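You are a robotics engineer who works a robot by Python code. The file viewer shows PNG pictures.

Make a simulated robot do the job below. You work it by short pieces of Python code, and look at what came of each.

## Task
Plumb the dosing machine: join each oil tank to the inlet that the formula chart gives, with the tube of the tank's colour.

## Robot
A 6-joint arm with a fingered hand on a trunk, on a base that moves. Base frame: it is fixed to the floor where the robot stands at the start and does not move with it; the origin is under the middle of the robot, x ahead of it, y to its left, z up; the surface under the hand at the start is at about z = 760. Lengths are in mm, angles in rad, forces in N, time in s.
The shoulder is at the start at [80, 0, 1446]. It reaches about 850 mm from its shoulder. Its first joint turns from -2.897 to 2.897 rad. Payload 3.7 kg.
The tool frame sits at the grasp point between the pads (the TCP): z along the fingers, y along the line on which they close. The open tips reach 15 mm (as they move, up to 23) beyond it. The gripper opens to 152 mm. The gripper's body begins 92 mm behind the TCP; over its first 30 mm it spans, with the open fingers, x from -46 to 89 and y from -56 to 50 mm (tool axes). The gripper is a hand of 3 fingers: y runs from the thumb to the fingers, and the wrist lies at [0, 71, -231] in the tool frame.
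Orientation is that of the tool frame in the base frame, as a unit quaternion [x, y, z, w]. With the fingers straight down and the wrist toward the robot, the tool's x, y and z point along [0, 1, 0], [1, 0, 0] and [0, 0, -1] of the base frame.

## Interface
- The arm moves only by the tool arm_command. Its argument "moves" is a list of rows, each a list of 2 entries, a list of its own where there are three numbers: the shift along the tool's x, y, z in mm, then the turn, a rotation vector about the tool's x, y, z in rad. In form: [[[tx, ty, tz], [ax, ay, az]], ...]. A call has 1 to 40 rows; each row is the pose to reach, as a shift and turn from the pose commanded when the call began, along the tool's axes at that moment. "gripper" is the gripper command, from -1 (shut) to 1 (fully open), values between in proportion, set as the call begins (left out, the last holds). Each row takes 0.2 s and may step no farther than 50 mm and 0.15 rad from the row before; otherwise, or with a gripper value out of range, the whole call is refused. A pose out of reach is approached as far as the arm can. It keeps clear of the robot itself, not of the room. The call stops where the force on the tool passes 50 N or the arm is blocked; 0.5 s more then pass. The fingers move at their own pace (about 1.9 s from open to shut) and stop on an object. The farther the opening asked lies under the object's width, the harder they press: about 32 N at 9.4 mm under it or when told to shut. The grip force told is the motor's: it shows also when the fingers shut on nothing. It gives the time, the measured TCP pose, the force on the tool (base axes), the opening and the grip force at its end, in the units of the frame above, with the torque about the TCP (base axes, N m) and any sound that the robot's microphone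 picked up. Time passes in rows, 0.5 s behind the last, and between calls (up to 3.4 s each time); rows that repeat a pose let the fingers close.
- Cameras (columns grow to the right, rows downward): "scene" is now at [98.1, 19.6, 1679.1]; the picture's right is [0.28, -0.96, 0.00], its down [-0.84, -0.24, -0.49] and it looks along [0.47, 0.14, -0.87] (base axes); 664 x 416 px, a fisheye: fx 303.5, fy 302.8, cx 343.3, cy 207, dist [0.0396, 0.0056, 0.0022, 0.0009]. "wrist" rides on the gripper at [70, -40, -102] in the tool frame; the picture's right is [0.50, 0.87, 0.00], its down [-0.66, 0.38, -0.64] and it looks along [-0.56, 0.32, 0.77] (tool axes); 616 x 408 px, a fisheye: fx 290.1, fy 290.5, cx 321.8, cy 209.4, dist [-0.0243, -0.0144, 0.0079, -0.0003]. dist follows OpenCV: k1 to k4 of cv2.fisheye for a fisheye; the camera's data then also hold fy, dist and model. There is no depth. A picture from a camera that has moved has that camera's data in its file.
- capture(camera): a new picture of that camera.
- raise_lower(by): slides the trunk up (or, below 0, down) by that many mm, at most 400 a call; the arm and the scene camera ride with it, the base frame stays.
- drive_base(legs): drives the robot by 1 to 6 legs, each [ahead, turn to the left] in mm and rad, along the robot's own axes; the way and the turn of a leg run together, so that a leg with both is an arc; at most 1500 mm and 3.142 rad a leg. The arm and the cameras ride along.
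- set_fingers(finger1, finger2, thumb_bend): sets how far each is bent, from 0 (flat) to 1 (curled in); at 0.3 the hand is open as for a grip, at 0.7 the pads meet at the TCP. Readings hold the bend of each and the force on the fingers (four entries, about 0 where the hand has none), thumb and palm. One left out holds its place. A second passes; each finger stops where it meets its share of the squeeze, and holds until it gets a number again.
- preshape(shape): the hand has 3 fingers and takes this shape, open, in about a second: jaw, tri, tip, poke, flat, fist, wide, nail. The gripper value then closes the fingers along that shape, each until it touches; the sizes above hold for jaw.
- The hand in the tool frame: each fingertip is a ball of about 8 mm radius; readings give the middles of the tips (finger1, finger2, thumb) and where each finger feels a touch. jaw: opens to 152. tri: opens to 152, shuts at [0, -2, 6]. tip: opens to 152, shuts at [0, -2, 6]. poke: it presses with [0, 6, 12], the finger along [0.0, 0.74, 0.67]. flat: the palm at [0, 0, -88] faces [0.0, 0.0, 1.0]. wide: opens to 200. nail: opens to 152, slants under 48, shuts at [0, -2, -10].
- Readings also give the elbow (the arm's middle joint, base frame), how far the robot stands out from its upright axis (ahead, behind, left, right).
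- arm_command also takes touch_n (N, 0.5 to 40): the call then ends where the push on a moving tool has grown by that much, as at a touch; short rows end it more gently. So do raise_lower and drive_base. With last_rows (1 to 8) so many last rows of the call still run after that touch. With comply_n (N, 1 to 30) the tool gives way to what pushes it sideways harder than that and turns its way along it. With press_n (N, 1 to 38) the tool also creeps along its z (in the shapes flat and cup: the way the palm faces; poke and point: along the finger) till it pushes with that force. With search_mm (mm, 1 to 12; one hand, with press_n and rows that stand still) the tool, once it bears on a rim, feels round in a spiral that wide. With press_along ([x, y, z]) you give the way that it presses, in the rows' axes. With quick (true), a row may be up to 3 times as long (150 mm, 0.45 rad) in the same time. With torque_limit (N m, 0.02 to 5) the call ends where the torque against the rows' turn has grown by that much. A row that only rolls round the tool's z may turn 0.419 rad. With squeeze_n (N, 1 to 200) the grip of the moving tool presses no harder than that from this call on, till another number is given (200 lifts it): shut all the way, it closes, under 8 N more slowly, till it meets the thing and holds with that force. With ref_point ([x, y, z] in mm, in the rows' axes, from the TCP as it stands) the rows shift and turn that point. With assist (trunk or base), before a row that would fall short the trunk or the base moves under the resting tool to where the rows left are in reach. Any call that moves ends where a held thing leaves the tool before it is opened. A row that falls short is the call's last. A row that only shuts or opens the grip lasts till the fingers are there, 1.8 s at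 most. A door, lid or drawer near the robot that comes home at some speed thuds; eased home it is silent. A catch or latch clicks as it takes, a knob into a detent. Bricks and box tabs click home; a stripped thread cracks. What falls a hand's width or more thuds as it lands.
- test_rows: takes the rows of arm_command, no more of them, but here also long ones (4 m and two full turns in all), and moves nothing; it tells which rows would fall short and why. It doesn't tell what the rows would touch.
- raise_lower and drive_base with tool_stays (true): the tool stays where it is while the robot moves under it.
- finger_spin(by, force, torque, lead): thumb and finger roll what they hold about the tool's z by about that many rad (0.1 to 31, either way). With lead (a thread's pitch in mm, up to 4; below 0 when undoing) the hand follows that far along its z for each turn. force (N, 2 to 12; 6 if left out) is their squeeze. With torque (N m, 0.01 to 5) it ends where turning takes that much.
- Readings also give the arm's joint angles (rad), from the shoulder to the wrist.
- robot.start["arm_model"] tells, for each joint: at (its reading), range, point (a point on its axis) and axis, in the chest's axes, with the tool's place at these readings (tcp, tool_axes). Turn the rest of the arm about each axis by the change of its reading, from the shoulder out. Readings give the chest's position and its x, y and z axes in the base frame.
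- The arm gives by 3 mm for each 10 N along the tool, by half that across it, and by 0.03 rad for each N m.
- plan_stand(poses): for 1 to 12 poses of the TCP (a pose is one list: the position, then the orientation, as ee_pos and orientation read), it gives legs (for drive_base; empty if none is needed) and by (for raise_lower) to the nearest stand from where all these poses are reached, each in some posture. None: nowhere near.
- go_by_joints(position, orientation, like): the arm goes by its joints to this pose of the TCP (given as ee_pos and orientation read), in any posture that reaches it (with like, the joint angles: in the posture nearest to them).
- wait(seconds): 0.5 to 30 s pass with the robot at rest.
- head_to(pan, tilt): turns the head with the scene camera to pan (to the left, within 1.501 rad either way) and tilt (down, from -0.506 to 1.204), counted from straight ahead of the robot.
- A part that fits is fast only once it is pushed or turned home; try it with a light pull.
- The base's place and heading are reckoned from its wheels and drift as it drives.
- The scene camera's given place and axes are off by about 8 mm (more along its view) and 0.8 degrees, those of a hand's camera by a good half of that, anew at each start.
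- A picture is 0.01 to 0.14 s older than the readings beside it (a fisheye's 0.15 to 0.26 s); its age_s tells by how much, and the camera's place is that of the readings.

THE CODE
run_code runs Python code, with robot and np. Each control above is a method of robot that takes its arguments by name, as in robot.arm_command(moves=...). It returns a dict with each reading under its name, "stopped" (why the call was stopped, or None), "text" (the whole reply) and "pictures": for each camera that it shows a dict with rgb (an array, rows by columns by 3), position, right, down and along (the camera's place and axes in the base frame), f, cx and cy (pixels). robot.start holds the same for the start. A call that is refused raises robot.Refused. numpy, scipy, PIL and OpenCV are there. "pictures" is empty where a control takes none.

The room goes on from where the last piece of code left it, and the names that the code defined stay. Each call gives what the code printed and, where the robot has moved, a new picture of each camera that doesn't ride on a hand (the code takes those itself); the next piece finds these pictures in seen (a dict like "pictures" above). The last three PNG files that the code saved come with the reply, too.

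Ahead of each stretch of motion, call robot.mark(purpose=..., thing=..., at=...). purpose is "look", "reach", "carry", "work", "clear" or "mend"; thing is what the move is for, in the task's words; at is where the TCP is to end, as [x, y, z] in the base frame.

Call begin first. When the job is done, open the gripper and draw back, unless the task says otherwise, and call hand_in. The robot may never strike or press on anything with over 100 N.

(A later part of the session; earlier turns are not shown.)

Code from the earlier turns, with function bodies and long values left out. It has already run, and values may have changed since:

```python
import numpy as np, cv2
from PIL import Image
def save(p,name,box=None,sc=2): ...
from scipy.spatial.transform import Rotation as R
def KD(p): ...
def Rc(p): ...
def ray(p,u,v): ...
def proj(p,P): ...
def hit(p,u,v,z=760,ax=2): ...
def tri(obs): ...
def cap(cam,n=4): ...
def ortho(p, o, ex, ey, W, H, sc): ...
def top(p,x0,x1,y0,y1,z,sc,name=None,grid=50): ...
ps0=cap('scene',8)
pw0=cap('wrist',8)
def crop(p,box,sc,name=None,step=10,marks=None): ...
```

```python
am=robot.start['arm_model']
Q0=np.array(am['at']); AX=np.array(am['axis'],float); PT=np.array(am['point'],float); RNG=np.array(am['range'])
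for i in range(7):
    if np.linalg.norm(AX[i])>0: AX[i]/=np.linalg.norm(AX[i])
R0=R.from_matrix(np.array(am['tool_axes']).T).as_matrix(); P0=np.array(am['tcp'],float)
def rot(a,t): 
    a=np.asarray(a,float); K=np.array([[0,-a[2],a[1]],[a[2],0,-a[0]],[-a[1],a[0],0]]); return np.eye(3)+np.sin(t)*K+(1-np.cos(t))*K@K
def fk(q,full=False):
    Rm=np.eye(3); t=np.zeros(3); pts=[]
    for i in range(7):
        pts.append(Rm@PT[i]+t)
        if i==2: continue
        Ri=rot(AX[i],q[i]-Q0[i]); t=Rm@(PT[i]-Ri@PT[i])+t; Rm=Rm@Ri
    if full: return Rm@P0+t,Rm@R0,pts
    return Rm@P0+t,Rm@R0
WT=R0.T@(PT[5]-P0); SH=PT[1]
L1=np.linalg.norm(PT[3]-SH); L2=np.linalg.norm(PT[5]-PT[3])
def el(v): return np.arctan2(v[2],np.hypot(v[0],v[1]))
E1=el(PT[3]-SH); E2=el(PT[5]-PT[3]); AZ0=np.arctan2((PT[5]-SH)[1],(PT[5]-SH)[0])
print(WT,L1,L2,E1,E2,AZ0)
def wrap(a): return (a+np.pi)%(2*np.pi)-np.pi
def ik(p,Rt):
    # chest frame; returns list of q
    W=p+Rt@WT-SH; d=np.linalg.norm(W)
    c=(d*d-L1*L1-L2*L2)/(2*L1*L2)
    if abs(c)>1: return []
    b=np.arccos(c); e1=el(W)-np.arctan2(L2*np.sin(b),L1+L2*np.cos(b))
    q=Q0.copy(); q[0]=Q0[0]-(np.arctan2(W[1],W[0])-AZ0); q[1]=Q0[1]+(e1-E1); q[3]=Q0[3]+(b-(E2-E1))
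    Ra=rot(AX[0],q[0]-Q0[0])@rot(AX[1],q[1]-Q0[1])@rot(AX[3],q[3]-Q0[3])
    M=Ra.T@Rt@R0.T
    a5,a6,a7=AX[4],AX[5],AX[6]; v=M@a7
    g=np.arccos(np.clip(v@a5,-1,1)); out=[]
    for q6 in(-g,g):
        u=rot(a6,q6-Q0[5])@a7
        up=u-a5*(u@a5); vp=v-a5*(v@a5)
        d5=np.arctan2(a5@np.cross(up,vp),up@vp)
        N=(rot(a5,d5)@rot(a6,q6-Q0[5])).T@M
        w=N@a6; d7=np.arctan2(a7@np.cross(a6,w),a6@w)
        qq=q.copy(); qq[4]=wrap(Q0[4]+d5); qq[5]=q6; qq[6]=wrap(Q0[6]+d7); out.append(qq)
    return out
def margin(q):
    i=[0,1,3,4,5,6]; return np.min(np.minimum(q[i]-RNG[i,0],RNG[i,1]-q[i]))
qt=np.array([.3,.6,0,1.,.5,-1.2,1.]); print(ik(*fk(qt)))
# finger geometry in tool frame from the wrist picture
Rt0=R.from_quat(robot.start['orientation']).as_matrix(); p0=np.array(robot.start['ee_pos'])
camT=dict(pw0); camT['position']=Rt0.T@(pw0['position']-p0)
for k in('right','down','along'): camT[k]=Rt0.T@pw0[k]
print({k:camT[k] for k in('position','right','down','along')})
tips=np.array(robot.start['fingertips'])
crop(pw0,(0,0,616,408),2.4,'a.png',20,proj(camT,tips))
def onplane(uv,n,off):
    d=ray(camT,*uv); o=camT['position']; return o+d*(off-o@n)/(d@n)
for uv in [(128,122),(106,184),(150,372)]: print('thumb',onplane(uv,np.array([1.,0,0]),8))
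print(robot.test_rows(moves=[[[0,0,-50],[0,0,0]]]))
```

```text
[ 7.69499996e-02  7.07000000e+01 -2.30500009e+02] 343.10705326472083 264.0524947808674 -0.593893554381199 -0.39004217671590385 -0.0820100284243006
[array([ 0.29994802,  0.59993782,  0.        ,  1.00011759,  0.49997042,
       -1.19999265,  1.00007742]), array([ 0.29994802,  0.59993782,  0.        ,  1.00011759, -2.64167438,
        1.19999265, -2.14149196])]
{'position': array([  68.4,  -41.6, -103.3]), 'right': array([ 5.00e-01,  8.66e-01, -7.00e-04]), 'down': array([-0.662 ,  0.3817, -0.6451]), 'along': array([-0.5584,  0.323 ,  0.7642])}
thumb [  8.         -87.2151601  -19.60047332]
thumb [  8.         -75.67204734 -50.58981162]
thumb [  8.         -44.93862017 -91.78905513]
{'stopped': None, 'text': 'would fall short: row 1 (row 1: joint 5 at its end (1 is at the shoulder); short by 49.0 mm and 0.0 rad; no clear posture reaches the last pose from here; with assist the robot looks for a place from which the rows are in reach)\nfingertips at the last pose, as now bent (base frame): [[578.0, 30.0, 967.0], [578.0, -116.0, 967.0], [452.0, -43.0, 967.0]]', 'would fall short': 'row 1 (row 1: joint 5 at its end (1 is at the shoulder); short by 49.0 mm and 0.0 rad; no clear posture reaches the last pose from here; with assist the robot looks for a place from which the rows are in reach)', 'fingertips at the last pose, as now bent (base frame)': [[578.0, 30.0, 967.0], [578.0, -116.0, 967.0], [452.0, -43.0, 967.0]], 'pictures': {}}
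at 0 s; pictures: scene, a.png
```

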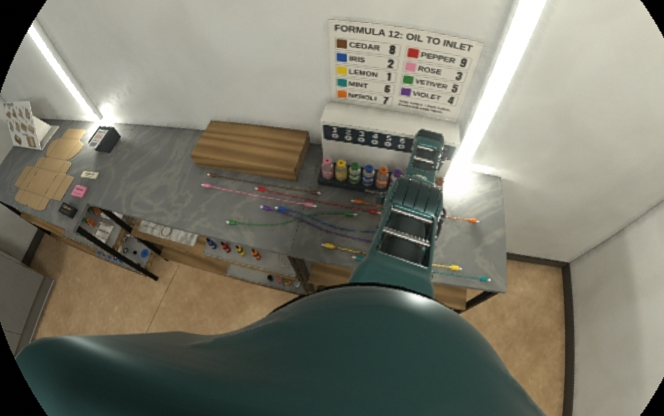

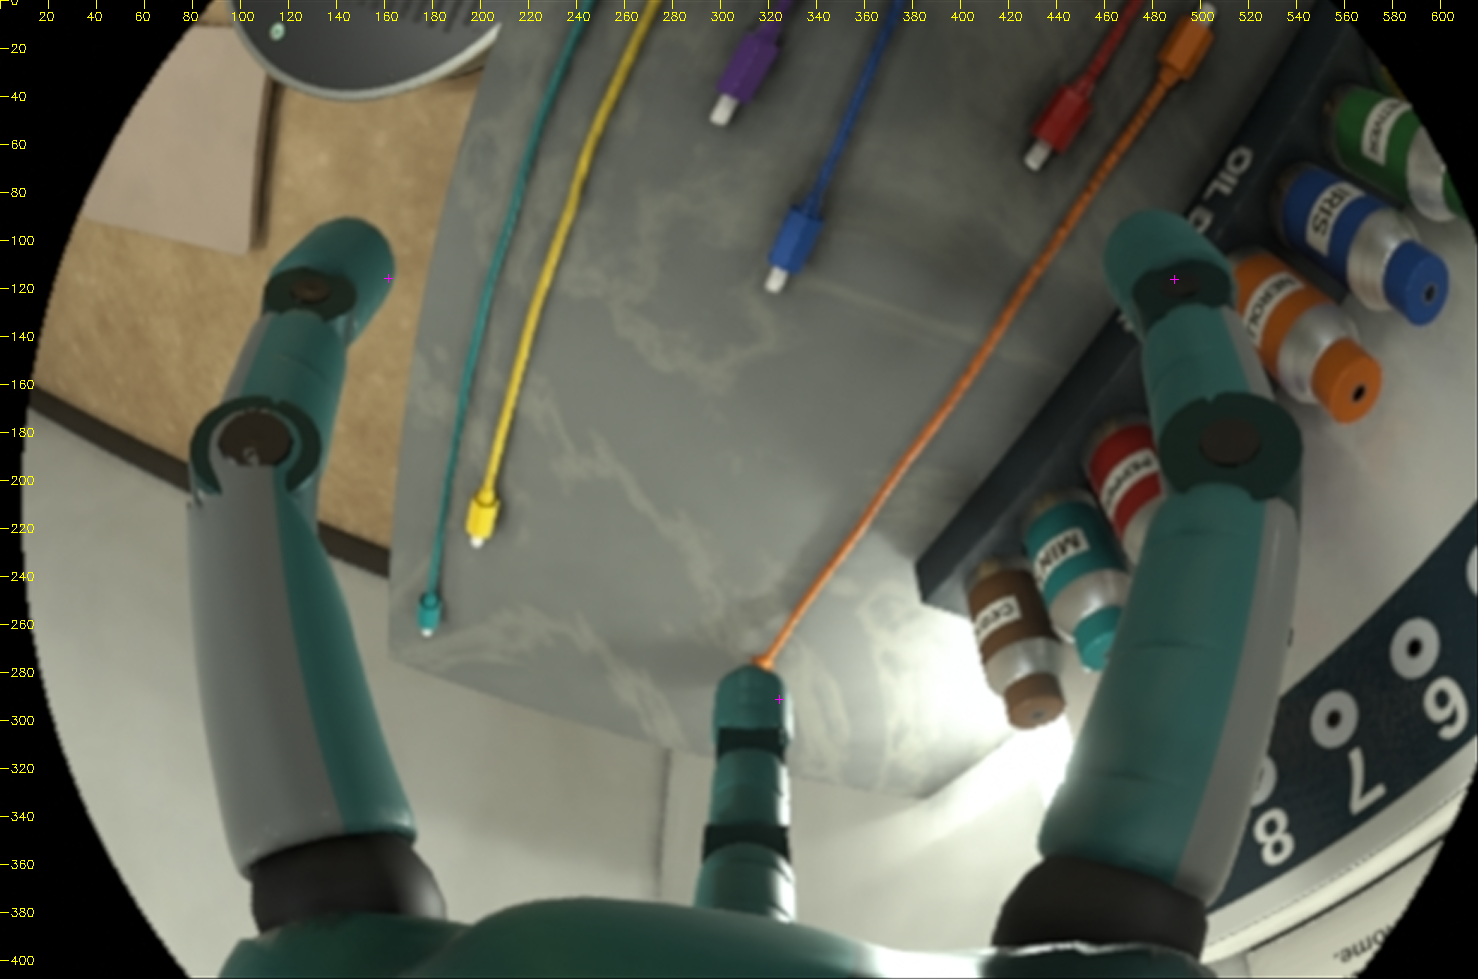

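```python
def hitplane(p,uv,n,P):
    d=ray(p,*uv); o=np.array(p['position']); return o+d*((np.array(P)-o)@n)/(d@n)
nM=np.array([0.997,0.075,0]); eM=np.array([-0.075,0.997,0]); I6=np.array([765,18,938.])
for nm,uv in [('top edge',(402,133.5)),('top L',(321,121)),('top R',(458,144)),('strip L bot',(323.5,138)),('strip R top',(455,147))]:
    print(nm,hitplane(ps0,uv,nM,I6))
for a in [(334.7,135.5),(347.7,137.4),(360.9,139.4),(374.2,141.6),(387.4,143.7),(400.7,146.1)]: print(hitplane(ps0,a,nM,I6))
print(hitplane(pw0,(555.5,299.4),nM,I6),hitplane(pw0,(589.2,269.7),nM,I6),hitplane(pw0,(590,352),nM,I6))
UP=np.array([0,0,1.]); ez=np.array([0,0,1.])
UM={'f1':np.array([np.sqrt(3)/2,.5,0]),'th':np.array([0,-1.,0])}
def unit(v): v=np.array(v,float); return v/np.linalg.norm(v)
def Rgrasp(t,topdir,alpha,mode='f1'):
    # plug axis t (world), topdir (world, side on which the top finger lies), alpha between plug axis and tool z
    t=unit(t); w=unit(np.array(topdir)-t*(t@topdir)); u=UM[mode]
    tt=ez*np.cos(alpha)+u*np.sin(alpha); wt=u*np.cos(alpha)-ez*np.sin(alpha)
    return np.array([t,w,np.cross(t,w)]).T@np.array([tt,wt,np.cross(tt,wt)])
def best(p,Rt,chest,hd=0):
    Rb=rot(ez,hd); S=ik(Rb.T@(np.array(p)-chest),Rb.T@Rt)
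    if not S: return -1,None
    q=max(S,key=margin); return margin(q),q
d=np.radians
TK={c:np.array([700,56,875.])+eM*47.2*(4-i) for i,c in enumerate('pink yellow green blue orange violet red mint brown'.split())}
IN={k:I6+eM*43*(6-k) for k in range(1,10)}
picks={'brownR':(620,275,-1),'pinkR':(566,280,-1),'redR':(604,57,-1),'redL':(578,472,1),'orL':(628,120,1),'orR':(666,-293,-1),'grR':(570,138,-1),'blR':(547,-45,-1),'blL':(523,368,1),'viR':(497,5,-1),'viL':(512,420,1),'yeL':(440,167,1),'yeR':(476,-247,-1),'miL':(424,62,1),'miR':(462,-353,-1),'brownL':(585,690,1),'pinkL':(535,690,1)}
for bx in(0,80):
  for H in(1100,1200,1300):
    ch=np.array([bx,0,H]); print('--',bx,H)
    for mode in('f1','th'):
        s=''
        for k,(x,y,sg) in picks.items():
            m,q=best([x,y,772],Rgrasp(eM*sg,UP,d(42),mode),ch); s+=f' {k}:{m:.2f}' if m>0 else ''
        print(mode,s)
        print('   tank lean robot',[round(best(TK[c]+[0,0,20],Rgrasp(-UP,-nM,d(25),mode),ch)[0],2) for c in('pink','orange','brown')],'L',[round(best(TK[c]+[0,0,20],Rgrasp(-UP,eM,d(25),mode),ch)[0],2) for c in('pink','orange','brown')],'R',[round(best(TK[c]+[0,0,20],Rgrasp(-UP,-eM,d(25),mode),ch)[0],2) for c in('pink','orange','brown')],'inlet',[round(best(IN[k]-nM*20,Rgrasp(nM,UP,d(25),mode),ch)[0],2) for k in(1,5,9)])
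```

```text
top edge [764.56042086  23.843472   996.74777437]
top L [745.29851832 279.89836316 995.91501679]
top R [ 777.95724774 -154.24501325  998.23293271]
strip L bot [745.59409239 275.96919856 915.9358085 ]
strip R top [ 777.58210584 -149.25812702  982.15579204]
[748.53078327 236.93078772 936.74281051]
[751.80339848 193.42682284 937.12764253]
[755.09231507 149.70615839 937.550335  ]
[758.38608284 105.92100547 937.46655833]
[761.63901863  62.67864562 938.1694877 ]
[764.92566094  18.98821391 937.89866622]
[768.29072729 -25.74473478 937.5816229 ] [765.08069499  16.92729457 937.79230764] [ 767.40770674  -14.00644831 1002.10849918]
-- 0 1100
f1  redR:0.44 orR:0.80 grR:0.29 blR:0.33 viR:0.21 yeR:0.33 miR:0.39
   tank lean robot [np.float64(0.37), np.float64(0.39), np.float64(0.56)] L [-1, -1, -1] R [np.float64(0.02), np.float64(0.28), -1] inlet [np.float64(0.46), np.float64(0.3), np.float64(0.25)]
th  blR:0.15 blL:0.66 viR:0.02 viL:0.76 yeL:0.23 yeR:0.55 miR:0.80
   tank lean robot [-1, np.float64(-0.29), -1] L [-1, -1, -1] R [-1, -1, -1] inlet [np.float64(0.56), np.float64(-0.1), np.float64(0.49)]
-- 0 1200
f1  redR:0.26 orR:0.68 grR:0.10 blR:0.52 viR:0.41 yeR:0.69 miR:0.74
   tank lean robot [np.float64(0.51), np.float64(0.58), np.float64(0.77)] L [-1, -1, -1] R [np.float64(0.17), np.float64(0.45), -1] inlet [np.float64(0.69), np.float64(0.51), np.float64(0.41)]
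th  blR:0.15 blL:0.68 viR:0.01 viL:0.68 yeL:0.22 yeR:0.58 miR:0.86
   tank lean robot [-1, np.float64(-0.09), -1] L [-1, -1, -1] R [-1, -1, -1] inlet [np.float64(1.21), np.float64(0.01), np.float64(1.17)]
-- 0 1300
f1  redR:0.09 blR:0.33 viR:0.21 yeR:0.99 miR:1.11
   tank lean robot [np.float64(0.59), np.float64(0.8), np.float64(0.92)] L [-1, -1, -1] R [np.float64(0.42), -1, -1] inlet [np.float64(0.98), np.float64(0.75), np.float64(0.63)]
th  yeL:0.25 yeR:0.59 miR:0.83
   tank lean robot [-1, -1, -1] L [-1, -1, -1] R [-1, -1, -1] inlet [np.float64(0.59), np.float64(-0.04), np.float64(0.58)]
-- 80 1100
f1  redR:0.26 orR:0.57 grR:0.19 blR:0.19 viR:0.08 yeR:0.21 miR:0.28
   tank lean robot [np.float64(0.16), np.float64(0.19), np.float64(0.33)] L [-1, -1, np.float64(-0.22)] R [np.float64(-0.11), np.float64(0.05), np.float64(0.28)] inlet [np.float64(0.27), np.float64(0.12), np.float64(0.07)]
th  redL:0.87 orL:0.16 orR:0.65 blR:0.09 blL:0.69 viL:0.81 yeL:0.21 yeR:0.50 miR:0.56
   tank lean robot [np.float64(-0.5), np.float64(-0.69), np.float64(-0.55)] L [np.float64(0.12), np.float64(-0.23), np.float64(-0.24)] R [np.float64(-0.22), np.float64(-0.25), np.float64(0.02)] inlet [np.float64(0.43), np.float64(-0.09), np.float64(0.34)]
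-- 80 1200
f1  redR:0.30 orR:0.89 grR:0.13 blR:0.51 viR:0.37 viL:0.03 yeR:0.45 miR:0.60
   tank lean robot [np.float64(0.3), np.float64(0.4), np.float64(0.58)] L [-1, -1, -1] R [np.float64(-0.04), np.float64(0.22), np.float64(0.42)] inlet [np.float64(0.54), np.float64(0.36), np.float64(0.23)]
th  redL:0.51 orL:0.17 orR:0.63 blR:0.07 blL:0.73 viL:0.86 yeL:0.19 yeR:0.60 miR:0.86
   tank lean robot [np.float64(-0.31), np.float64(-0.48), np.float64(-0.36)] L [np.float64(0.31), np.float64(-0.04), np.float64(-0.06)] R [np.float64(-0.03), np.float64(-0.06), np.float64(0.21)] inlet [np.float64(0.87), np.float64(0.01), np.float64(0.81)]
-- 80 1300
f1  redR:0.08 orR:0.85 blR:0.33 blL:0.32 viR:0.15 yeR:0.78 miR:0.93
   tank lean robot [np.float64(0.48), np.float64(0.64), np.float64(0.78)] L [-1, -1, -1] R [np.float64(0.14), np.float64(0.45), np.float64(0.26)] inlet [np.float64(0.85), np.float64(0.62), np.float64(0.44)]
th  blR:0.12 blL:0.68 viL:0.54 yeL:0.20 yeR:0.61 miR:0.95
   tank lean robot [np.float64(-0.03), np.float64(-0.21), np.float64(-0.08)] L [-1, np.float64(0.23), np.float64(0.22)] R [np.float64(0.26), np.float64(0.2), np.float64(0.4)] inlet [np.float64(0.92), np.float64(0.24), np.float64(0.91)]
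at 0 s; pictures: none, as the robot has not moved
```

```python
np.set_printoptions(precision=2,suppress=True,linewidth=200)
for bx,by,H in[(0,0,1200),(80,0,1150),(80,0,1050),(60,130,1200)]:
    print('--',bx,by,H)
    ch=np.array([bx,by,H])
    for k in('pinkR','brownR','grR','redR','blR','miR'):
        x,y,sg=picks[k]
        for mode in('f1','th'):
            m,q=best([x,y,772],Rgrasp(eM*sg,UP,d(42),mode),ch); print(k,mode,round(m,2),q)
    for c in('pink','orange','brown'):
        for ps in(0,45):
            print(c,ps,best(TK[c]+[0,0,20],Rgrasp(-UP,-nM*np.cos(d(ps))-eM*np.sin(d(ps)),d(25),'f1'),ch))
for z in(150,250,350,450):
    print(z,[hit(pw0,*uv,z=z)[:2].round() for uv in[(97,0),(103,20),(120,36),(145,41),(175,36),(195,25),(208,10)]])
crop(pw0,(20,0,240,130),6,'a.png')
crop(ps0,(180,110,340,240),9,'b.png')
```

```text
-- 0 0 1200
pinkR f1 -1 None
pinkR th -1 None
brownR f1 -1 None
brownR th -1 None
grR f1 0.1 [-0.59  0.67  0.    1.03 -0.64 -1.36  2.9 ]
grR th -1 None
redR f1 0.26 [-0.42  0.63  0.    1.1  -0.57 -1.29  2.74]
redR th -1 None
blR f1 0.52 [-0.24  0.35  0.    1.59 -0.47 -1.38  2.48]
blR th 0.15 [-0.37  0.62  0.    0.81 -1.49 -1.85 -1.42]
miR f1 0.74 [ 0.6   0.26  0.    1.73  0.07 -1.27  1.69]
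miR th 0.86 [ 0.35  0.27  0.    1.4  -1.48 -1.15 -1.7 ]
pink 0 (np.float64(0.5127534827178539), array([-0.56,  0.96,  0.  ,  0.96, -0.9 , -1.49, -1.6 ]))
pink 45 (np.float64(0.5499972598258256), array([-0.37,  0.79,  0.  ,  1.32, -0.22, -1.15, -2.45]))
orange 0 (np.float64(0.5765268721360406), array([-0.22,  0.76,  0.  ,  1.39, -0.7 , -1.43, -1.98]))
orange 45 (np.float64(0.20293297959625622), array([ 0.  ,  0.73,  0.  ,  1.44,  0.12, -1.2 , -2.8 ]))
brown 0 (np.float64(0.7657733424159456), array([ 0.16,  0.78,  0.  ,  1.34, -0.43, -1.23, -2.24]))
brown 45 (np.float64(-0.10722239554670132), array([ 0.36,  0.88,  0.  ,  1.12,  0.44, -1.13,  3.11]))
-- 80 0 1150
pinkR f1 -0.12 [-0.9   0.83  0.    0.91 -0.71 -1.58  3.12]
pinkR th -1 None
brownR f1 -0.07 [-0.82  1.04  0.    0.46 -0.71 -1.35 -3.07]
brownR th -1 None
grR f1 0.23 [-0.69  0.49  0.    1.56 -0.66 -1.69  2.77]
grR th -0.21 [-0.74  0.84  0.    0.58 -1.41 -2.21 -1.35]
redR f1 0.39 [-0.49  0.44  0.    1.64 -0.58 -1.62  2.61]
redR th -0.06 [-0.57  0.7   0.    0.86 -1.52 -2.07 -1.54]
blR f1 0.35 [-0.3   0.19  0.    2.03 -0.49 -1.66  2.4 ]
blR th 0.08 [-0.44  0.34  0.    1.49 -1.63 -1.93 -1.84]
miR f1 0.47 [ 0.74  0.15  0.    2.09  0.16 -1.54  1.6 ]
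miR th 0.7 [ 0.44  0.07  0.    1.87 -1.33 -1.11 -2.01]
pink 0 (np.float64(0.2256086611214363), array([-0.65,  0.81,  0.  ,  1.48, -0.96, -1.78, -1.86]))
pink 45 (np.float64(0.5035309498145533), array([-0.44,  0.69,  0.  ,  1.77, -0.26, -1.5 , -2.49]))
orange 0 (np.float64(0.2902608344917694), array([-0.26,  0.65,  0.  ,  1.85, -0.73, -1.72, -2.18]))
orange 45 (np.float64(0.24218320490933642), array([ 0.01,  0.63,  0.  ,  1.9 ,  0.11, -1.55, -2.76]))
brown 0 (np.float64(0.45146670911734255), array([ 0.19,  0.67,  0.  ,  1.81, -0.39, -1.56, -2.4 ]))
brown 45 (np.float64(-0.05221479619034142), array([ 0.42,  0.75,  0.  ,  1.63,  0.45, -1.49, -3.05]))
-- 80 0 1050
pinkR f1 0.08 [-0.9   0.9   0.    1.14 -0.73 -1.81  2.92]
pinkR th -1 None
brownR f1 0.04 [-0.82  1.03  0.    0.86 -0.69 -1.65  2.96]
brownR th -1 None
grR f1 0.08 [-0.69  0.63  0.    1.72 -0.71 -1.93  2.57]
grR th -0.21 [-0.74  0.8   0.    1.04 -1.73 -2.21 -1.89]
redR f1 0.13 [-0.49  0.59  0.    1.8  -0.61 -1.88  2.43]
redR th -0.04 [-0.57  0.72  0.    1.21 -1.72 -2.05 -1.95]
blR f1 0.03 [-0.3   0.39  0.    2.2  -0.54 -1.98  2.21]
blR th 0.12 [-0.44  0.43  0.    1.75 -1.75 -1.89 -2.2 ]
miR f1 0.09 [ 0.74  0.36  0.    2.27  0.17 -1.91  1.66]
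miR th 0.44 [ 0.44  0.19  0.    2.12 -1.18 -1.23 -2.4 ]
pink 0 (np.float64(0.10859257869600203), array([-0.65,  1.01,  0.  ,  1.5 , -1.01, -1.9 , -2.04]))
pink 45 (np.float64(0.27592690224494243), array([-0.44,  0.91,  0.  ,  1.78, -0.26, -1.73, -2.55]))
orange 0 (np.float64(0.11083665406939636), array([-0.26,  0.89,  0.  ,  1.86, -0.77, -1.9 , -2.35]))
orange 45 (np.float64(0.20430187336468375), array([ 0.01,  0.87,  0.  ,  1.91,  0.11, -1.8 , -2.73]))
brown 0 (np.float64(0.22926307989402028), array([ 0.19,  0.9 ,  0.  ,  1.82, -0.39, -1.78, -2.49]))
brown 45 (np.float64(0.044065425976330896), array([ 0.42,  0.96,  0.  ,  1.64,  0.45, -1.69, -2.96]))
-- 60 130 1200
pinkR f1 0.1 [-0.69  0.51  0.    1.32 -0.66 -1.52  2.9 ]
pinkR th -1 None
brownR f1 0.09 [-0.61  0.65  0.    1.06 -0.64 -1.38  2.91]
brownR th -1 None
grR f1 0.41 [-0.4   0.3   0.    1.67 -0.54 -1.48  2.6 ]
grR th 0.02 [-0.5   0.57  0.    0.91 -1.49 -1.99 -1.46]
redR f1 0.58 [-0.18  0.32  0.    1.63 -0.43 -1.37  2.42]
redR th 0.2 [-0.31  0.57  0.    0.92 -1.51 -1.8  -1.48]
blR f1 0.65 [ 0.1   0.15  0.    1.88 -0.26 -1.36  2.15]
blR th 0.4 [-0.11  0.28  0.    1.39 -1.54 -1.61 -1.67]
miR f1 0.75 [ 0.94  0.4   0.    1.51  0.3  -1.25  1.35]
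miR th 1.22 [ 0.71  0.32  0.    1.33 -1.44 -0.79 -1.72]
pink 0 (np.float64(0.3777675291717455), array([-0.38,  0.61,  0.  ,  1.68, -0.8 , -1.63, -1.98]))
pink 45 (np.float64(0.3237294834442035), array([-0.13,  0.55,  0.  ,  1.8 , -0.01, -1.38, -2.68]))
orange 0 (np.float64(0.5378581006888028), array([ 0.05,  0.57,  0.  ,  1.77, -0.5 , -1.47, -2.26]))
orange 45 (np.float64(-0.0059080923124090745), array([ 0.3 ,  0.63,  0.  ,  1.66,  0.36, -1.36, -3.01]))
brown 0 (np.float64(0.5043877879450998), array([ 0.45,  0.73,  0.  ,  1.45, -0.19, -1.22, -2.5 ]))
brown 45 (np.float64(0.1377670991145319), array([ 0.63,  0.92,  0.  ,  1.05,  0.65, -1.22,  2.86]))
150 [array([-275., -186.]), array([-212., -253.]), array([-107., -292.]), array([   8., -281.]), array([ 116., -231.]), array([ 169., -175.]), array([ 190., -116.])]
250 [array([-187., -161.]), array([-132., -221.]), array([ -38., -256.]), array([  64., -246.]), array([ 159., -202.]), array([ 207., -152.]), array([ 225., -100.])]
350 [array([ -99., -137.]), array([ -51., -189.]), array([  30., -220.]), array([ 120., -211.]), array([ 203., -173.]), array([ 244., -129.]), array([260., -83.])]
450 [array([ -11., -113.]), array([  30., -158.]), array([  99., -183.]), array([ 175., -176.]), array([ 246., -143.]), array([ 281., -106.]), array([294., -67.])]
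at 0 s; pictures: a.png, b.png
```

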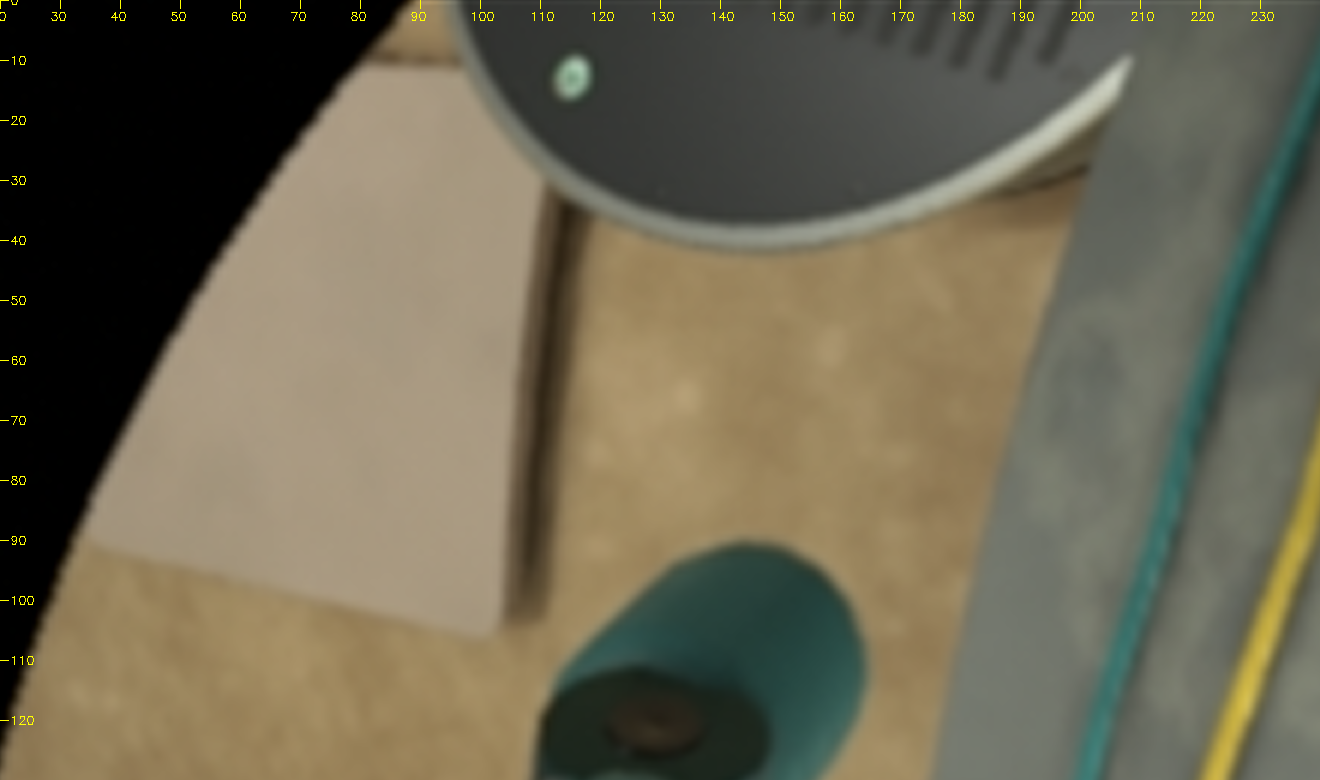

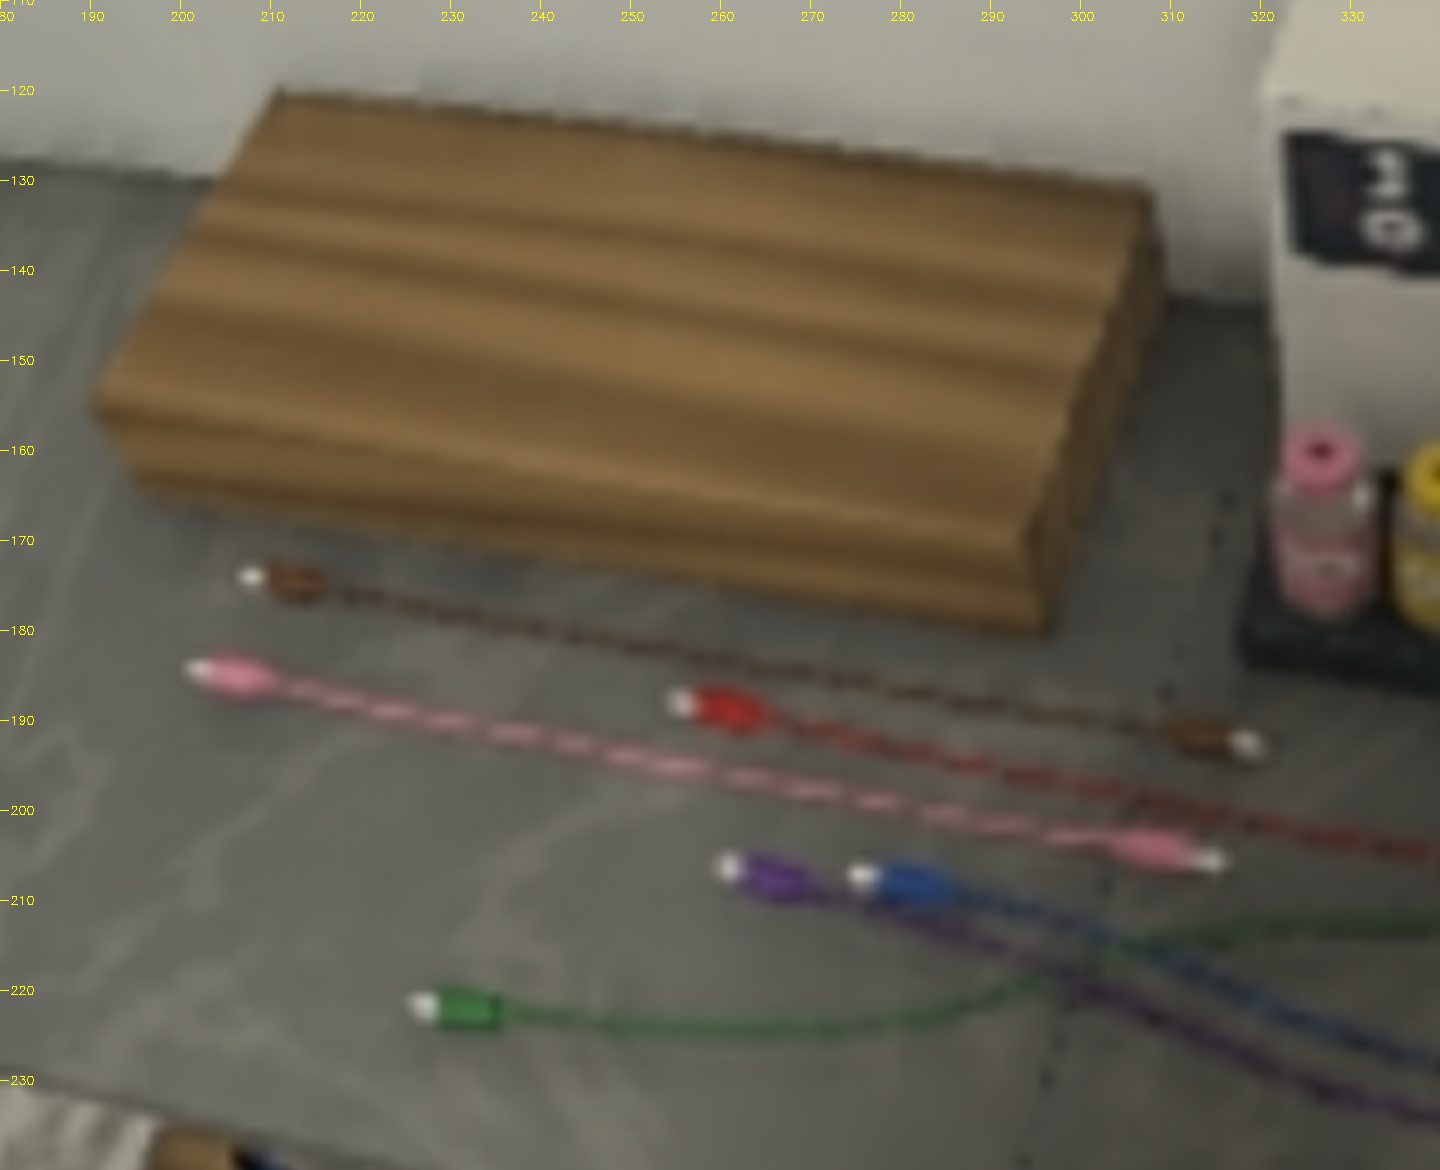

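```python
b0=hit(ps0,296,180.5); b1=hitplane(ps0,(294,169.5),nM,b0); print('box',b0,b1,hit(ps0,196,165))
m0=hit(ps0,318.5,184); print('base',m0,hitplane(ps0,(318,180.5),nM,m0),hit(pw0,384,250))
MO=np.array([700,56,0.])
def toM(P): 
    Q=np.asarray(P)-MO; return np.stack([Q@nM,Q@eM,Q[...,2]],-1)
print(toM(b0),toM(m0),toM(I6),toM(np.array([402,0,0])))
BOX={'table':([-303,-470,600],[200,1500,760]),'body':([61,-220,760],[200,220,998]),'plate':([-28,-224,760],[200,224,786]),'tanks':([-19,-208,760],[19,208,858]),'caps':([-13,-202,760],[13,202,876]),'wood':([-33,300,760],[200,720,832]),'wall':([170,-2000,0],[300,2000,2500])}
def sdf(Pm,lo,hi):
    q=np.maximum(np.array(lo)-Pm,Pm-np.array(hi)); return np.linalg.norm(np.maximum(q,0),axis=-1)+np.minimum(q.max(-1),0)
FD=np.array([[np.sqrt(3)/2,.5,0],[-np.sqrt(3)/2,.5,0],[0,-1.,0]])
def handspheres(rf=20):
    S=[]
    for f in FD:
        for r,z,ra in[(rf+3,-19,9),((rf+46)/2,-31,9),(44,-43,10),(44,-60,10),(43,-78,10)]: S.append([*(f*r+ez*z),ra])
    for z in(-100,-129):
        for a in np.arange(12)*np.pi/6: S.append([38*np.cos(a),38*np.sin(a),z,12])
    S+= [[70,-39,-108,20],[58,-33,-125,20],[0,10,-160,42],[0,40,-195,42],[0,71,-231,50]]
    return np.array(S)
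HS=handspheres()
def clear(p,Rt,q=None,chest=None,hd=0,skip=(),det=False):
    C=HS[:,:3]@Rt.T+p; r=HS[:,3]
    if q is not None:
        _,_,pts=fk(q,True); Rb=rot(ez,hd); E=Rb@pts[3]+chest; W=Rb@pts[5]+chest; S=Rb@pts[1]+chest
        C=np.vstack([C,[W+(E-W)*s for s in(.25,.5,.75,1)],[(E+S)/2]]); r=np.r_[r,55,58,62,68,72]
    Pm=toM(C); out={k:(sdf(Pm,*b)-r) for k,b in BOX.items() if k not in skip}
    if det: return {k:(round(v.min(),1),int(v.argmin())) for k,v in out.items()}
    return min(v.min() for v in out.values())
def PIN(mode,r=17.9): return -0.5*r*UM[mode]+6*ez
def pickopts(x,y,az,mode,bx,by,Hs=(1050,1120,1200,1280,1360),ths=(36,42,48)):
    res=[]
    for th in ths:
        for yo in(-6,0,6):
            t=np.array([np.cos(d(az+yo)),np.sin(d(az+yo)),0]); Rt=Rgrasp(t,UP,d(90-th),mode); p=np.array([x,y,768])-t*7-Rt@PIN(mode)
            if clear(p,Rt)<2: continue
            for H in Hs:
                ch=np.array([bx,by,H]); m,q=best(p,Rt,ch)
                if m>0.05 and clear(p,Rt,q,ch)>2: res.append((round(m,2),th,yo,H,round(q[6],1)))
    return sorted(res,reverse=True)
def tankopts(c,mode,bx,by,al=25,Hs=(1200,1260,1320,1380)):
    res=[]
    for az in range(90,286,15):
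        Rt=Rgrasp(-UP,np.array([np.cos(d(az)),np.sin(d(az)),0]),d(al),mode); p=TK[c]+[0,0,20]-Rt@PIN(mode)
        if clear(p,Rt)<4: continue
        b=[]
        for H in Hs:
            ch=np.array([bx,by,H]); m,q=best(p,Rt,ch); m2,_=best(p+[0,0,30],Rt,ch); m=min(m,m2)
            if m>0.08: b.append((round(m,2),H,round(q[6],1)))
        if b: res.append((az,)+max(b))
    return res
def fm(x): return str(x).replace('np.float64','').replace('(','').replace(')','')
for bx,by in[(90,0),(80,110)]:
    print('=====',bx,by)
    for k,(x,y,sg) in picks.items():
        print(k,[ (mode,fm(pickopts(x,y,sg*90+4.3,mode,bx,by)[:1])) for mode in('th','f1')])
    for c in('pink','orange','brown'):
        for mode in('th','f1'): print(c,mode,' | '.join(fm(o) for o in tankopts(c,mode,bx,by)))
```

```text
box [651.03 360.69 760.  ] [651.19 358.57 829.26] [614.04 796.46 760.  ]
base [658.94 275.48 760.  ] [658.92 275.71 782.64] [ 720.83 -189.72  760.  ]
[-25.97 307.45 760.  ] [-24.48 221.9  760.  ] [ 61.96 -42.76 938.  ] [-301.31  -33.48    0.  ]
===== 90 0
brownR [('th', '[]'), ('f1', '[]')]
pinkR [('th', '[]'), ('f1', '[0.19, 42, 0, 1280, -2.8]')]
redR [('th', '[0.14, 36, 6, 1280, -1.2]'), ('f1', '[0.42, 36, 6, 1200, 2.6]')]
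redL [('th', '[0.99, 48, -6, 1120, 1.9]'), ('f1', '[0.11, 48, 0, 1120, -0.1]')]
orL [('th', '[]'), ('f1', '[]')]
orR [('th', '[0.79, 42, 6, 1200, -1.7]'), ('f1', '[1.12, 48, 6, 1280, 1.8]')]
grR [('th', '[]'), ('f1', '[0.24, 36, 6, 1200, 2.8]')]
blR [('th', '[0.31, 36, 6, 1360, -1.2]'), ('f1', '[0.58, 36, 6, 1280, 2.4]')]
blL [('th', '[0.91, 36, -6, 1280, 1.7]'), ('f1', '[0.14, 48, 6, 1280, -0.4]')]
viR [('th', '[0.13, 36, 6, 1360, -1.1]'), ('f1', '[0.4, 48, 6, 1200, 2.6]')]
viL [('th', '[1.04, 36, -6, 1280, 1.7]'), ('f1', '[0.33, 48, 6, 1280, -0.5]')]
yeL [('th', '[0.42, 36, -6, 1360, 1.3]'), ('f1', '[]')]
yeR [('th', '[0.85, 36, 6, 1360, -1.4]'), ('f1', '[0.97, 48, 0, 1360, 1.9]')]
miL [('th', '[0.06, 36, -6, 1360, 1.2]'), ('f1', '[]')]
miR [('th', '[1.2, 36, 6, 1360, -1.5]'), ('f1', '[1.14, 48, -6, 1360, 1.6]')]
brownL [('th', '[]'), ('f1', '[]')]
pinkL [('th', '[]'), ('f1', '[]')]
pink th 90, 0.4, 1260, 2.1 | 105, 0.25, 1260, 1.9 | 120, 0.3, 1320, 1.6 | 135, 0.16, 1320, 1.3 | 150, 0.25, 1380, 1.0 | 165, 0.15, 1380, 0.8 | 240, 0.11, 1380, -0.7 | 255, 0.21, 1380, -0.9 | 270, 0.34, 1380, -1.2
pink f1 150, 0.1, 1320, -0.7 | 165, 0.33, 1380, -0.9 | 180, 0.48, 1380, -1.2 | 195, 0.67, 1380, -1.5 | 210, 0.86, 1380, -1.8 | 225, 0.8, 1380, -2.1 | 240, 0.39, 1380, -2.6 | 255, 0.1, 1200, -2.9
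orange th 120, 0.16, 1380, 1.3 | 255, 0.18, 1380, -1.3 | 270, 0.29, 1380, -1.6
orange f1 135, 0.13, 1380, -0.8 | 150, 0.28, 1380, -1.1 | 165, 0.46, 1380, -1.4 | 180, 0.67, 1380, -1.6 | 195, 0.86, 1380, -1.9 | 210, 0.67, 1380, -2.3 | 225, 0.28, 1260, -2.7 | 255, 0.2, 1380, 2.7
brown th 120, 0.13, 1380, 0.9 | 210, 0.12, 1380, -0.8 | 225, 0.22, 1380, -1.1 | 240, 0.35, 1380, -1.3 | 255, 0.26, 1320, -1.6 | 270, 0.4, 1320, -1.9 | 285, 0.34, 1260, -2.2
brown f1 120, 0.25, 1380, -0.8 | 135, 0.39, 1380, -1.1 | 150, 0.57, 1380, -1.4 | 165, 0.77, 1380, -1.7 | 180, 0.94, 1380, -2.0 | 195, 0.56, 1380, -2.4 | 210, 0.21, 1200, -2.8 | 240, 0.34, 1380, 2.6 | 255, 0.66, 1380, 2.2 | 270, 0.51, 1320, 2.1 | 285, 0.31, 1200, 2.1
===== 80 110
brownR [('th', '[]'), ('f1', '[]')]
pinkR [('th', '[]'), ('f1', '[0.25, 48, 6, 1120, 2.7]')]
redR [('th', '[0.32, 36, 6, 1280, -1.4]'), ('f1', '[0.63, 36, 6, 1280, 2.4]')]
redL [('th', '[0.87, 36, -6, 1280, 1.5]'), ('f1', '[0.08, 48, 6, 1200, -0.5]')]
orL [('th', '[]'), ('f1', '[]')]
orR [('th', '[0.97, 48, 6, 1120, -1.8]'), ('f1', '[1.0, 48, 0, 1200, 1.7]')]
grR [('th', '[0.13, 36, 6, 1280, -1.4]'), ('f1', '[0.47, 42, 6, 1200, 2.5]')]
blR [('th', '[0.58, 36, 6, 1360, -1.3]'), ('f1', '[0.95, 36, 6, 1360, 2.1]')]
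blL [('th', '[0.7, 36, -6, 1360, 1.3]'), ('f1', '[0.32, 48, 0, 1360, -0.7]')]
viR [('th', '[0.4, 36, 6, 1360, -1.3]'), ('f1', '[0.76, 36, 6, 1360, 2.2]')]
viL [('th', '[0.84, 36, -6, 1360, 1.3]'), ('f1', '[0.35, 48, -6, 1360, -0.5]')]
yeL [('th', '[0.09, 36, -6, 1360, 1.2]'), ('f1', '[]')]
yeR [('th', '[1.12, 36, 6, 1360, -1.4]'), ('f1', '[1.23, 48, -6, 1360, 1.7]')]
miL [('th', '[]'), ('f1', '[]')]
miR [('th', '[1.25, 42, 6, 1280, -1.7]'), ('f1', '[1.02, 48, 6, 1360, 0.9]')]
brownL [('th', '[]'), ('f1', '[]')]
pinkL [('th', '[1.03, 48, 0, 1050, 2.0]'), ('f1', '[]')]
pink th 90, 0.3, 1320, 1.9 | 105, 0.39, 1380, 1.6 | 120, 0.26, 1380, 1.4 | 135, 0.15, 1380, 1.1 | 255, 0.16, 1380, -1.2 | 270, 0.27, 1380, -1.4
pink f1 150, 0.21, 1380, -0.9 | 165, 0.37, 1380, -1.2 | 180, 0.57, 1380, -1.5 | 195, 0.77, 1380, -1.7 | 210, 0.88, 1380, -2.1 | 225, 0.49, 1380, -2.5 | 240, 0.18, 1200, -2.8
orange th 120, 0.11, 1380, 1.0 | 225, 0.09, 1380, -1.0 | 240, 0.19, 1380, -1.2 | 255, 0.31, 1380, -1.5 | 270, 0.45, 1380, -1.7
orange f1 120, 0.15, 1380, -0.7 | 135, 0.26, 1380, -1.0 | 150, 0.44, 1380, -1.3 | 165, 0.64, 1380, -1.5 | 180, 0.83, 1380, -1.8 | 195, 0.75, 1380, -2.2 | 210, 0.35, 1380, -2.6 | 225, 0.1, 1200, -2.9 | 240, 0.14, 1380, 2.8 | 255, 0.45, 1380, 2.5
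brown th 120, 0.1, 1320, 0.7 | 195, 0.12, 1320, -0.7 | 225, 0.19, 1260, -1.3 | 240, 0.22, 1200, -1.6
brown f1 120, 0.33, 1320, -1.1 | 135, 0.61, 1380, -1.2 | 150, 0.79, 1380, -1.5 | 165, 0.98, 1380, -1.8 | 180, 0.73, 1380, -2.2 | 195, 0.3, 1200, -2.7 | 210, 0.13, 1380, -0.1 | 225, 0.31, 1380, 2.6 | 240, 0.5, 1320, 2.4 | 255, 0.54, 1200, 2.4
at 0 s; pictures: none, as the robot has not moved
```

```python
BOX['wood']=([-26,307,760],[200,740,830]); BOX['plate']=([-25,-224,760],[200,224,784])
for mode in('f1','th'):
  for th in(30,36,42):
    for yo in(0,6,12):
        t=np.array([np.cos(d(-85.7+yo)),np.sin(d(-85.7+yo)),0]); Rt=Rgrasp(t,UP,d(90-th),mode); p=np.array([620,275,768])-t*7-Rt@PIN(mode)
        c=clear(p,Rt,det=True); print(mode,th,yo,{k:v for k,v in c.items() if v[0]<10},[ (H,round(best(p,Rt,np.array([80,130,H]))[0],2)) for H in(1100,1200,1300)])
for bx,by in[(80,110),(75,160)]:
    print('=====',bx,by)
    for c in TK:
        for mode in('th','f1'): print(c,mode,' | '.join(fm(o) for o in tankopts(c,mode,bx,by) if o[0]>=195))
    for k in(1,5,9):
        for mode in('th','f1'):
            Rt=Rgrasp(nM,UP,d(25),mode); p=IN[k]-nM*20-Rt@PIN(mode); print(k,mode,best(p,Rt,np.array([bx,by,1340])),round(clear(p,Rt),1))
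```

```text
f1 30 0 {} [(1100, np.float64(0.23)), (1200, np.float64(0.16)), (1300, np.float64(0.03))]
f1 30 6 {} [(1100, np.float64(0.23)), (1200, np.float64(0.26)), (1300, np.float64(0.15))]
f1 30 12 {} [(1100, np.float64(0.23)), (1200, np.float64(0.36)), (1300, np.float64(0.28))]
f1 36 0 {'wood': (np.float64(6.1), 14)} [(1100, np.float64(0.25)), (1200, np.float64(0.15)), (1300, np.float64(-0.03))]
f1 36 6 {'wood': (np.float64(4.6), 14)} [(1100, np.float64(0.25)), (1200, np.float64(0.25)), (1300, np.float64(0.1))]
f1 36 12 {'wood': (np.float64(7.7), 14)} [(1100, np.float64(0.25)), (1200, np.float64(0.35)), (1300, np.float64(0.22))]
f1 42 0 {'wood': (np.float64(-1.0), 24)} [(1100, np.float64(0.27)), (1200, np.float64(0.13)), (1300, np.float64(-0.09))]
f1 42 6 {'wood': (np.float64(0.3), 14)} [(1100, np.float64(0.28)), (1200, np.float64(0.23)), (1300, np.float64(0.03))]
f1 42 12 {'wood': (np.float64(6.5), 14)} [(1100, np.float64(0.28)), (1200, np.float64(0.34)), (1300, np.float64(0.16))]
th 30 0 {} [(1100, np.float64(-0.16)), (1200, -1), (1300, -1)]
th 30 6 {} [(1100, np.float64(-0.09)), (1200, np.float64(0.03)), (1300, -1)]
th 30 12 {} [(1100, np.float64(-0.02)), (1200, np.float64(0.08)), (1300, -1)]
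th 36 0 {'wood': (np.float64(6.1), 9)} [(1100, np.float64(-0.15)), (1200, -1), (1300, -1)]
th 36 6 {'wood': (np.float64(4.6), 9)} [(1100, np.float64(-0.09)), (1200, -1), (1300, -1)]
th 36 12 {'wood': (np.float64(7.7), 9)} [(1100, np.float64(-0.01)), (1200, np.float64(0.08)), (1300, -1)]
th 42 0 {'wood': (np.float64(-1.0), 20)} [(1100, np.float64(-0.15)), (1200, -1), (1300, -1)]
th 42 6 {'wood': (np.float64(0.3), 9)} [(1100, np.float64(-0.09)), (1200, -1), (1300, -1)]
th 42 12 {'wood': (np.float64(6.5), 9)} [(1100, np.float64(-0.01)), (1200, -1), (1300, -1)]
===== 80 110
pink th 255, 0.16, 1380, -1.2 | 270, 0.27, 1380, -1.4
pink f1 195, 0.77, 1380, -1.7 | 210, 0.88, 1380, -2.1 | 225, 0.49, 1380, -2.5 | 240, 0.18, 1200, -2.8
yellow th 255, 0.17, 1380, -1.3 | 270, 0.28, 1380, -1.5
yellow f1 195, 0.82, 1380, -1.8 | 210, 0.75, 1380, -2.2 | 225, 0.35, 1380, -2.6 | 240, 0.1, 1200, -2.9 | 255, 0.13, 1380, 2.8
green th 240, 0.09, 1380, -1.1 | 255, 0.2, 1380, -1.3 | 270, 0.32, 1380, -1.6
green f1 195, 0.88, 1380, -2.0 | 210, 0.62, 1380, -2.3 | 225, 0.26, 1200, -2.7 | 255, 0.24, 1380, 2.7
blue th 240, 0.13, 1380, -1.2 | 255, 0.25, 1380, -1.4 | 270, 0.37, 1380, -1.7
blue f1 195, 0.87, 1380, -2.1 | 210, 0.49, 1380, -2.5 | 225, 0.18, 1200, -2.8 | 255, 0.34, 1380, 2.6
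orange th 225, 0.09, 1380, -1.0 | 240, 0.19, 1380, -1.2 | 255, 0.31, 1380, -1.5 | 270, 0.45, 1380, -1.7
orange f1 195, 0.75, 1380, -2.2 | 210, 0.35, 1380, -2.6 | 225, 0.1, 1200, -2.9 | 240, 0.14, 1380, 2.8 | 255, 0.45, 1380, 2.5
violet th 225, 0.16, 1380, -1.1 | 240, 0.28, 1380, -1.3 | 255, 0.42, 1380, -1.5 | 270, 0.32, 1320, -1.8
violet f1 195, 0.64, 1380, -2.3 | 210, 0.26, 1200, -2.7 | 240, 0.26, 1380, 2.7 | 255, 0.57, 1380, 2.3
red th 210, 0.16, 1380, -0.9 | 225, 0.27, 1380, -1.1 | 240, 0.18, 1320, -1.4 | 255, 0.32, 1320, -1.7 | 270, 0.27, 1260, -1.9
red f1 195, 0.52, 1380, -2.5 | 210, 0.18, 1200, -2.8 | 240, 0.38, 1380, 2.5 | 255, 0.52, 1380, 2.1
mint th 195, 0.19, 1380, -0.6 | 225, 0.19, 1320, -1.2 | 240, 0.29, 1320, -1.4 | 255, 0.3, 1260, -1.7 | 270, 0.31, 1200, -2.0
mint f1 195, 0.4, 1380, -2.6 | 210, 0.1, 1200, -2.9 | 225, 0.16, 1380, 2.8 | 240, 0.53, 1380, 2.3 | 255, 0.53, 1320, 2.2
brown th 195, 0.12, 1320, -0.7 | 225, 0.19, 1260, -1.3 | 240, 0.22, 1200, -1.6
brown f1 195, 0.3, 1200, -2.7 | 210, 0.13, 1380, -0.1 | 225, 0.31, 1380, 2.6 | 240, 0.5, 1320, 2.4 | 255, 0.54, 1200, 2.4
1 th (np.float64(0.6437544944505271), array([-0.3 ,  0.14,  0.  ,  1.47,  0.78,  0.32,  2.33])) 19.2
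1 f1 (np.float64(0.7745589448560053), array([-0.12,  0.27,  0.  ,  1.66,  0.6 , -1.23,  0.74])) 19.2
5 th (np.float64(0.6073688430106428), array([ 0.2 ,  0.15,  0.  ,  1.45, -0.86,  0.35, -2.24])) 19.2
5 f1 (np.float64(0.5421252717772795), array([ 0.31,  0.35,  0.  ,  1.52,  0.82, -1.47,  0.39])) 19.2
9 th (np.float64(0.7844289489919842), array([ 0.59,  0.42,  0.  ,  1.05,  2.08, -0.76,  1.12])) 19.2
9 f1 (np.float64(0.4506730995211672), array([ 0.63,  0.67,  0.  ,  0.98,  0.9 , -1.56,  0.01])) 19.2
===== 75 160
pink th 255, 0.18, 1380, -1.3 | 270, 0.29, 1380, -1.5
pink f1 195, 0.83, 1380, -1.8 | 210, 0.75, 1380, -2.2 | 225, 0.34, 1380, -2.7 | 240, 0.09, 1200, -2.9 | 255, 0.14, 1380, 2.8
yellow th 240, 0.1, 1380, -1.1 | 255, 0.21, 1380, -1.3 | 270, 0.32, 1380, -1.6
yellow f1 195, 0.89, 1380, -2.0 | 210, 0.61, 1380, -2.4 | 225, 0.25, 1200, -2.7 | 255, 0.25, 1380, 2.7
green th 240, 0.14, 1380, -1.2 | 255, 0.25, 1380, -1.4 | 270, 0.38, 1380, -1.7
green f1 195, 0.86, 1380, -2.1 | 210, 0.48, 1380, -2.5 | 225, 0.17, 1200, -2.8 | 255, 0.35, 1380, 2.6
blue th 225, 0.1, 1380, -1.0 | 240, 0.2, 1380, -1.2 | 255, 0.32, 1380, -1.5 | 270, 0.45, 1380, -1.7
blue f1 195, 0.75, 1380, -2.2 | 210, 0.35, 1380, -2.7 | 225, 0.09, 1200, -2.9 | 240, 0.15, 1380, 2.8 | 255, 0.46, 1380, 2.4
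orange th 225, 0.17, 1380, -1.1 | 240, 0.29, 1380, -1.3 | 255, 0.37, 1380, -1.5 | 270, 0.34, 1320, -1.8
orange f1 195, 0.63, 1380, -2.3 | 210, 0.26, 1200, -2.7 | 240, 0.26, 1380, 2.6 | 255, 0.58, 1380, 2.3
violet th 195, 0.08, 1380, -0.6 | 210, 0.17, 1380, -0.9 | 225, 0.29, 1380, -1.1 | 240, 0.19, 1320, -1.4 | 255, 0.33, 1320, -1.7 | 270, 0.28, 1260, -1.9
violet f1 195, 0.51, 1380, -2.5 | 210, 0.18, 1200, -2.8 | 240, 0.39, 1380, 2.5 | 255, 0.54, 1320, 2.4
red th 195, 0.21, 1380, -0.6 | 225, 0.2, 1320, -1.2 | 240, 0.16, 1260, -1.5 | 255, 0.32, 1260, -1.7 | 270, 0.31, 1200, -2.0
red f1 195, 0.4, 1380, -2.6 | 210, 0.1, 1200, -2.9 | 225, 0.17, 1380, 2.7 | 240, 0.54, 1380, 2.3 | 255, 0.53, 1260, 2.4
mint th 195, 0.14, 1320, -0.7 | 225, 0.22, 1260, -1.3
mint f1 195, 0.29, 1260, -2.7 | 210, 0.13, 1380, -0.1 | 225, 0.33, 1380, 2.5 | 240, 0.52, 1320, 2.4 | 255, 0.56, 1200, 2.3
brown th 
brown f1 195, 0.22, 1200, -2.8 | 210, 0.2, 1380, -0.3 | 225, 0.32, 1320, 2.6 | 240, 0.41, 1200, 2.5
1 th (np.float64(0.22214309857468173), array([-0.16,  0.12,  0.  ,  1.5 ,  0.35,  0.23,  2.78])) 19.2
1 f1 (np.float64(0.7037905926579424), array([ 0.01,  0.27,  0.  ,  1.65,  0.68, -1.3 ,  0.63])) 19.2
5 th (np.float64(0.7173302265207551), array([ 0.33,  0.21,  0.  ,  1.38,  2.15, -0.47,  1.05])) 19.2
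5 f1 (np.float64(0.49482920676161957), array([ 0.42,  0.42,  0.  ,  1.41,  0.86, -1.51,  0.29])) 19.2
9 th (np.float64(0.7438180222952764), array([ 0.68,  0.57,  0.  ,  0.78,  2.12, -0.89,  1.04])) 19.2
9 f1 (np.float64(0.514666319827314), array([ 0.7 ,  0.86,  0.  ,  0.59,  0.91, -1.49, -0.18])) 19.2
at 0 s; pictures: none, as the robot has not moved
```

```python
from scipy.spatial.transform import Slerp
from scipy.interpolate import CubicSpline, PchipInterpolator
ST={}
def upd(r,show=True):
    ST['r']=r; ST['p']=np.array(r['ee_pos'],float); ST['R']=R.from_quat(r['orientation']).as_matrix(); ST['q']=np.array(r['joint angles'],float)
    ST['ch']=np.array(r['chest position'],float); a=np.array(r['chest axes'],float); ST['hd']=np.arctan2(a[0][1],a[0][0]); ST['tips']=np.array(r['fingertips'],float)
    if show:
        print('t',r['clock'],'stop:',r['stopped'],'p',r['ee_pos'],'F',r['wrist_force'],'w',r['width'],'gf',r['gripper_force'],'bend',r['bend'],'ff',r['finger forces'])
        ex={k:v for k,v in r.items() if k not in robot.start.keys()}
        if ex: print('   ',ex)
    return r
PICS=[]
def wcap(n=4):
    p=cap('wrist',n); p['tp']=ST['p'].copy(); p['tR']=ST['R'].copy(); p['q']=ST['q'].copy(); p['ch']=ST['ch'].copy(); p['hd']=ST['hd']; p['tips']=ST['tips'].copy(); PICS.append(p); return p
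upd(robot.start); wcap()
robot.mark(purpose='reach',thing='stand in front of the dosing machine',at=[619,127,923])
r=upd(robot.drive_base(legs=[[0,1.0],[148,0],[0,-0.925]]))
print(r['text'])
ps1=cap('scene',6); pw1=wcap()
top(ps1,250,850,-450,750,767,1.4,'a.png'); crop(pw1,(0,0,616,408),2.2,'b.png',20)
```

```text
t 0.0 stop: None p [537.3, -42.7, 923.0] F [-0.7, -0.1, -0.2] w 151.9 gf 0.1 bend [0.3, 0.3, 0.3] ff [0.0, 0.1, 0.0, 0.1, 0.1, 0.0]
t 6.4 stop: None p [623.2, 121.0, 922.5] F [0.4, 0.3, 0.6] w 151.9 gf 0.1 bend [0.3, 0.3, 0.3] ff [0.0, 0.1, 0.1, 0.0, 0.1, 0.1]
clock: 6.4
ee_pos: [623.2, 121.0, 922.5]
orientation: [0.683, 0.73, 0.0, 0.0]
wrist_force: [0.4, 0.3, 0.6]
torque: [0.03, -0.04, -0.03]
width: 151.9
gripper_force: 0.1
shape: jaw
bend: [0.3, 0.3, 0.3]
finger forces: [0.0, 0.1, 0.1, 0.0, 0.1, 0.1]
fingertips: [[72.9, 42.0, 5.8], [-73.0, 42.4, 6.1], [0.2, -83.4, 5.8]]
joint angles: [0.082, 0.876, 0.0, 0.435, -0.058, -2.007, -0.087]
elbow: [452.8, 131.0, 1252.9]
trunk travel left (down, up): [-806.0, 34.0]
robot x, y, heading: [84.9, 129.8, 0.069]
stands out: [660.0, 268.0, 304.0, 304.0]
chest position: [85.4, 129.9, 1445.2]
chest axes: [[0.9978, 0.0665, -0.0001], [-0.0665, 0.9978, -0.0003], [0.0001, 0.0003, 1.0]]
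head pan, tilt: [0.281, 1.061]
at 6 s; pictures: scene, a.png, b.png
```

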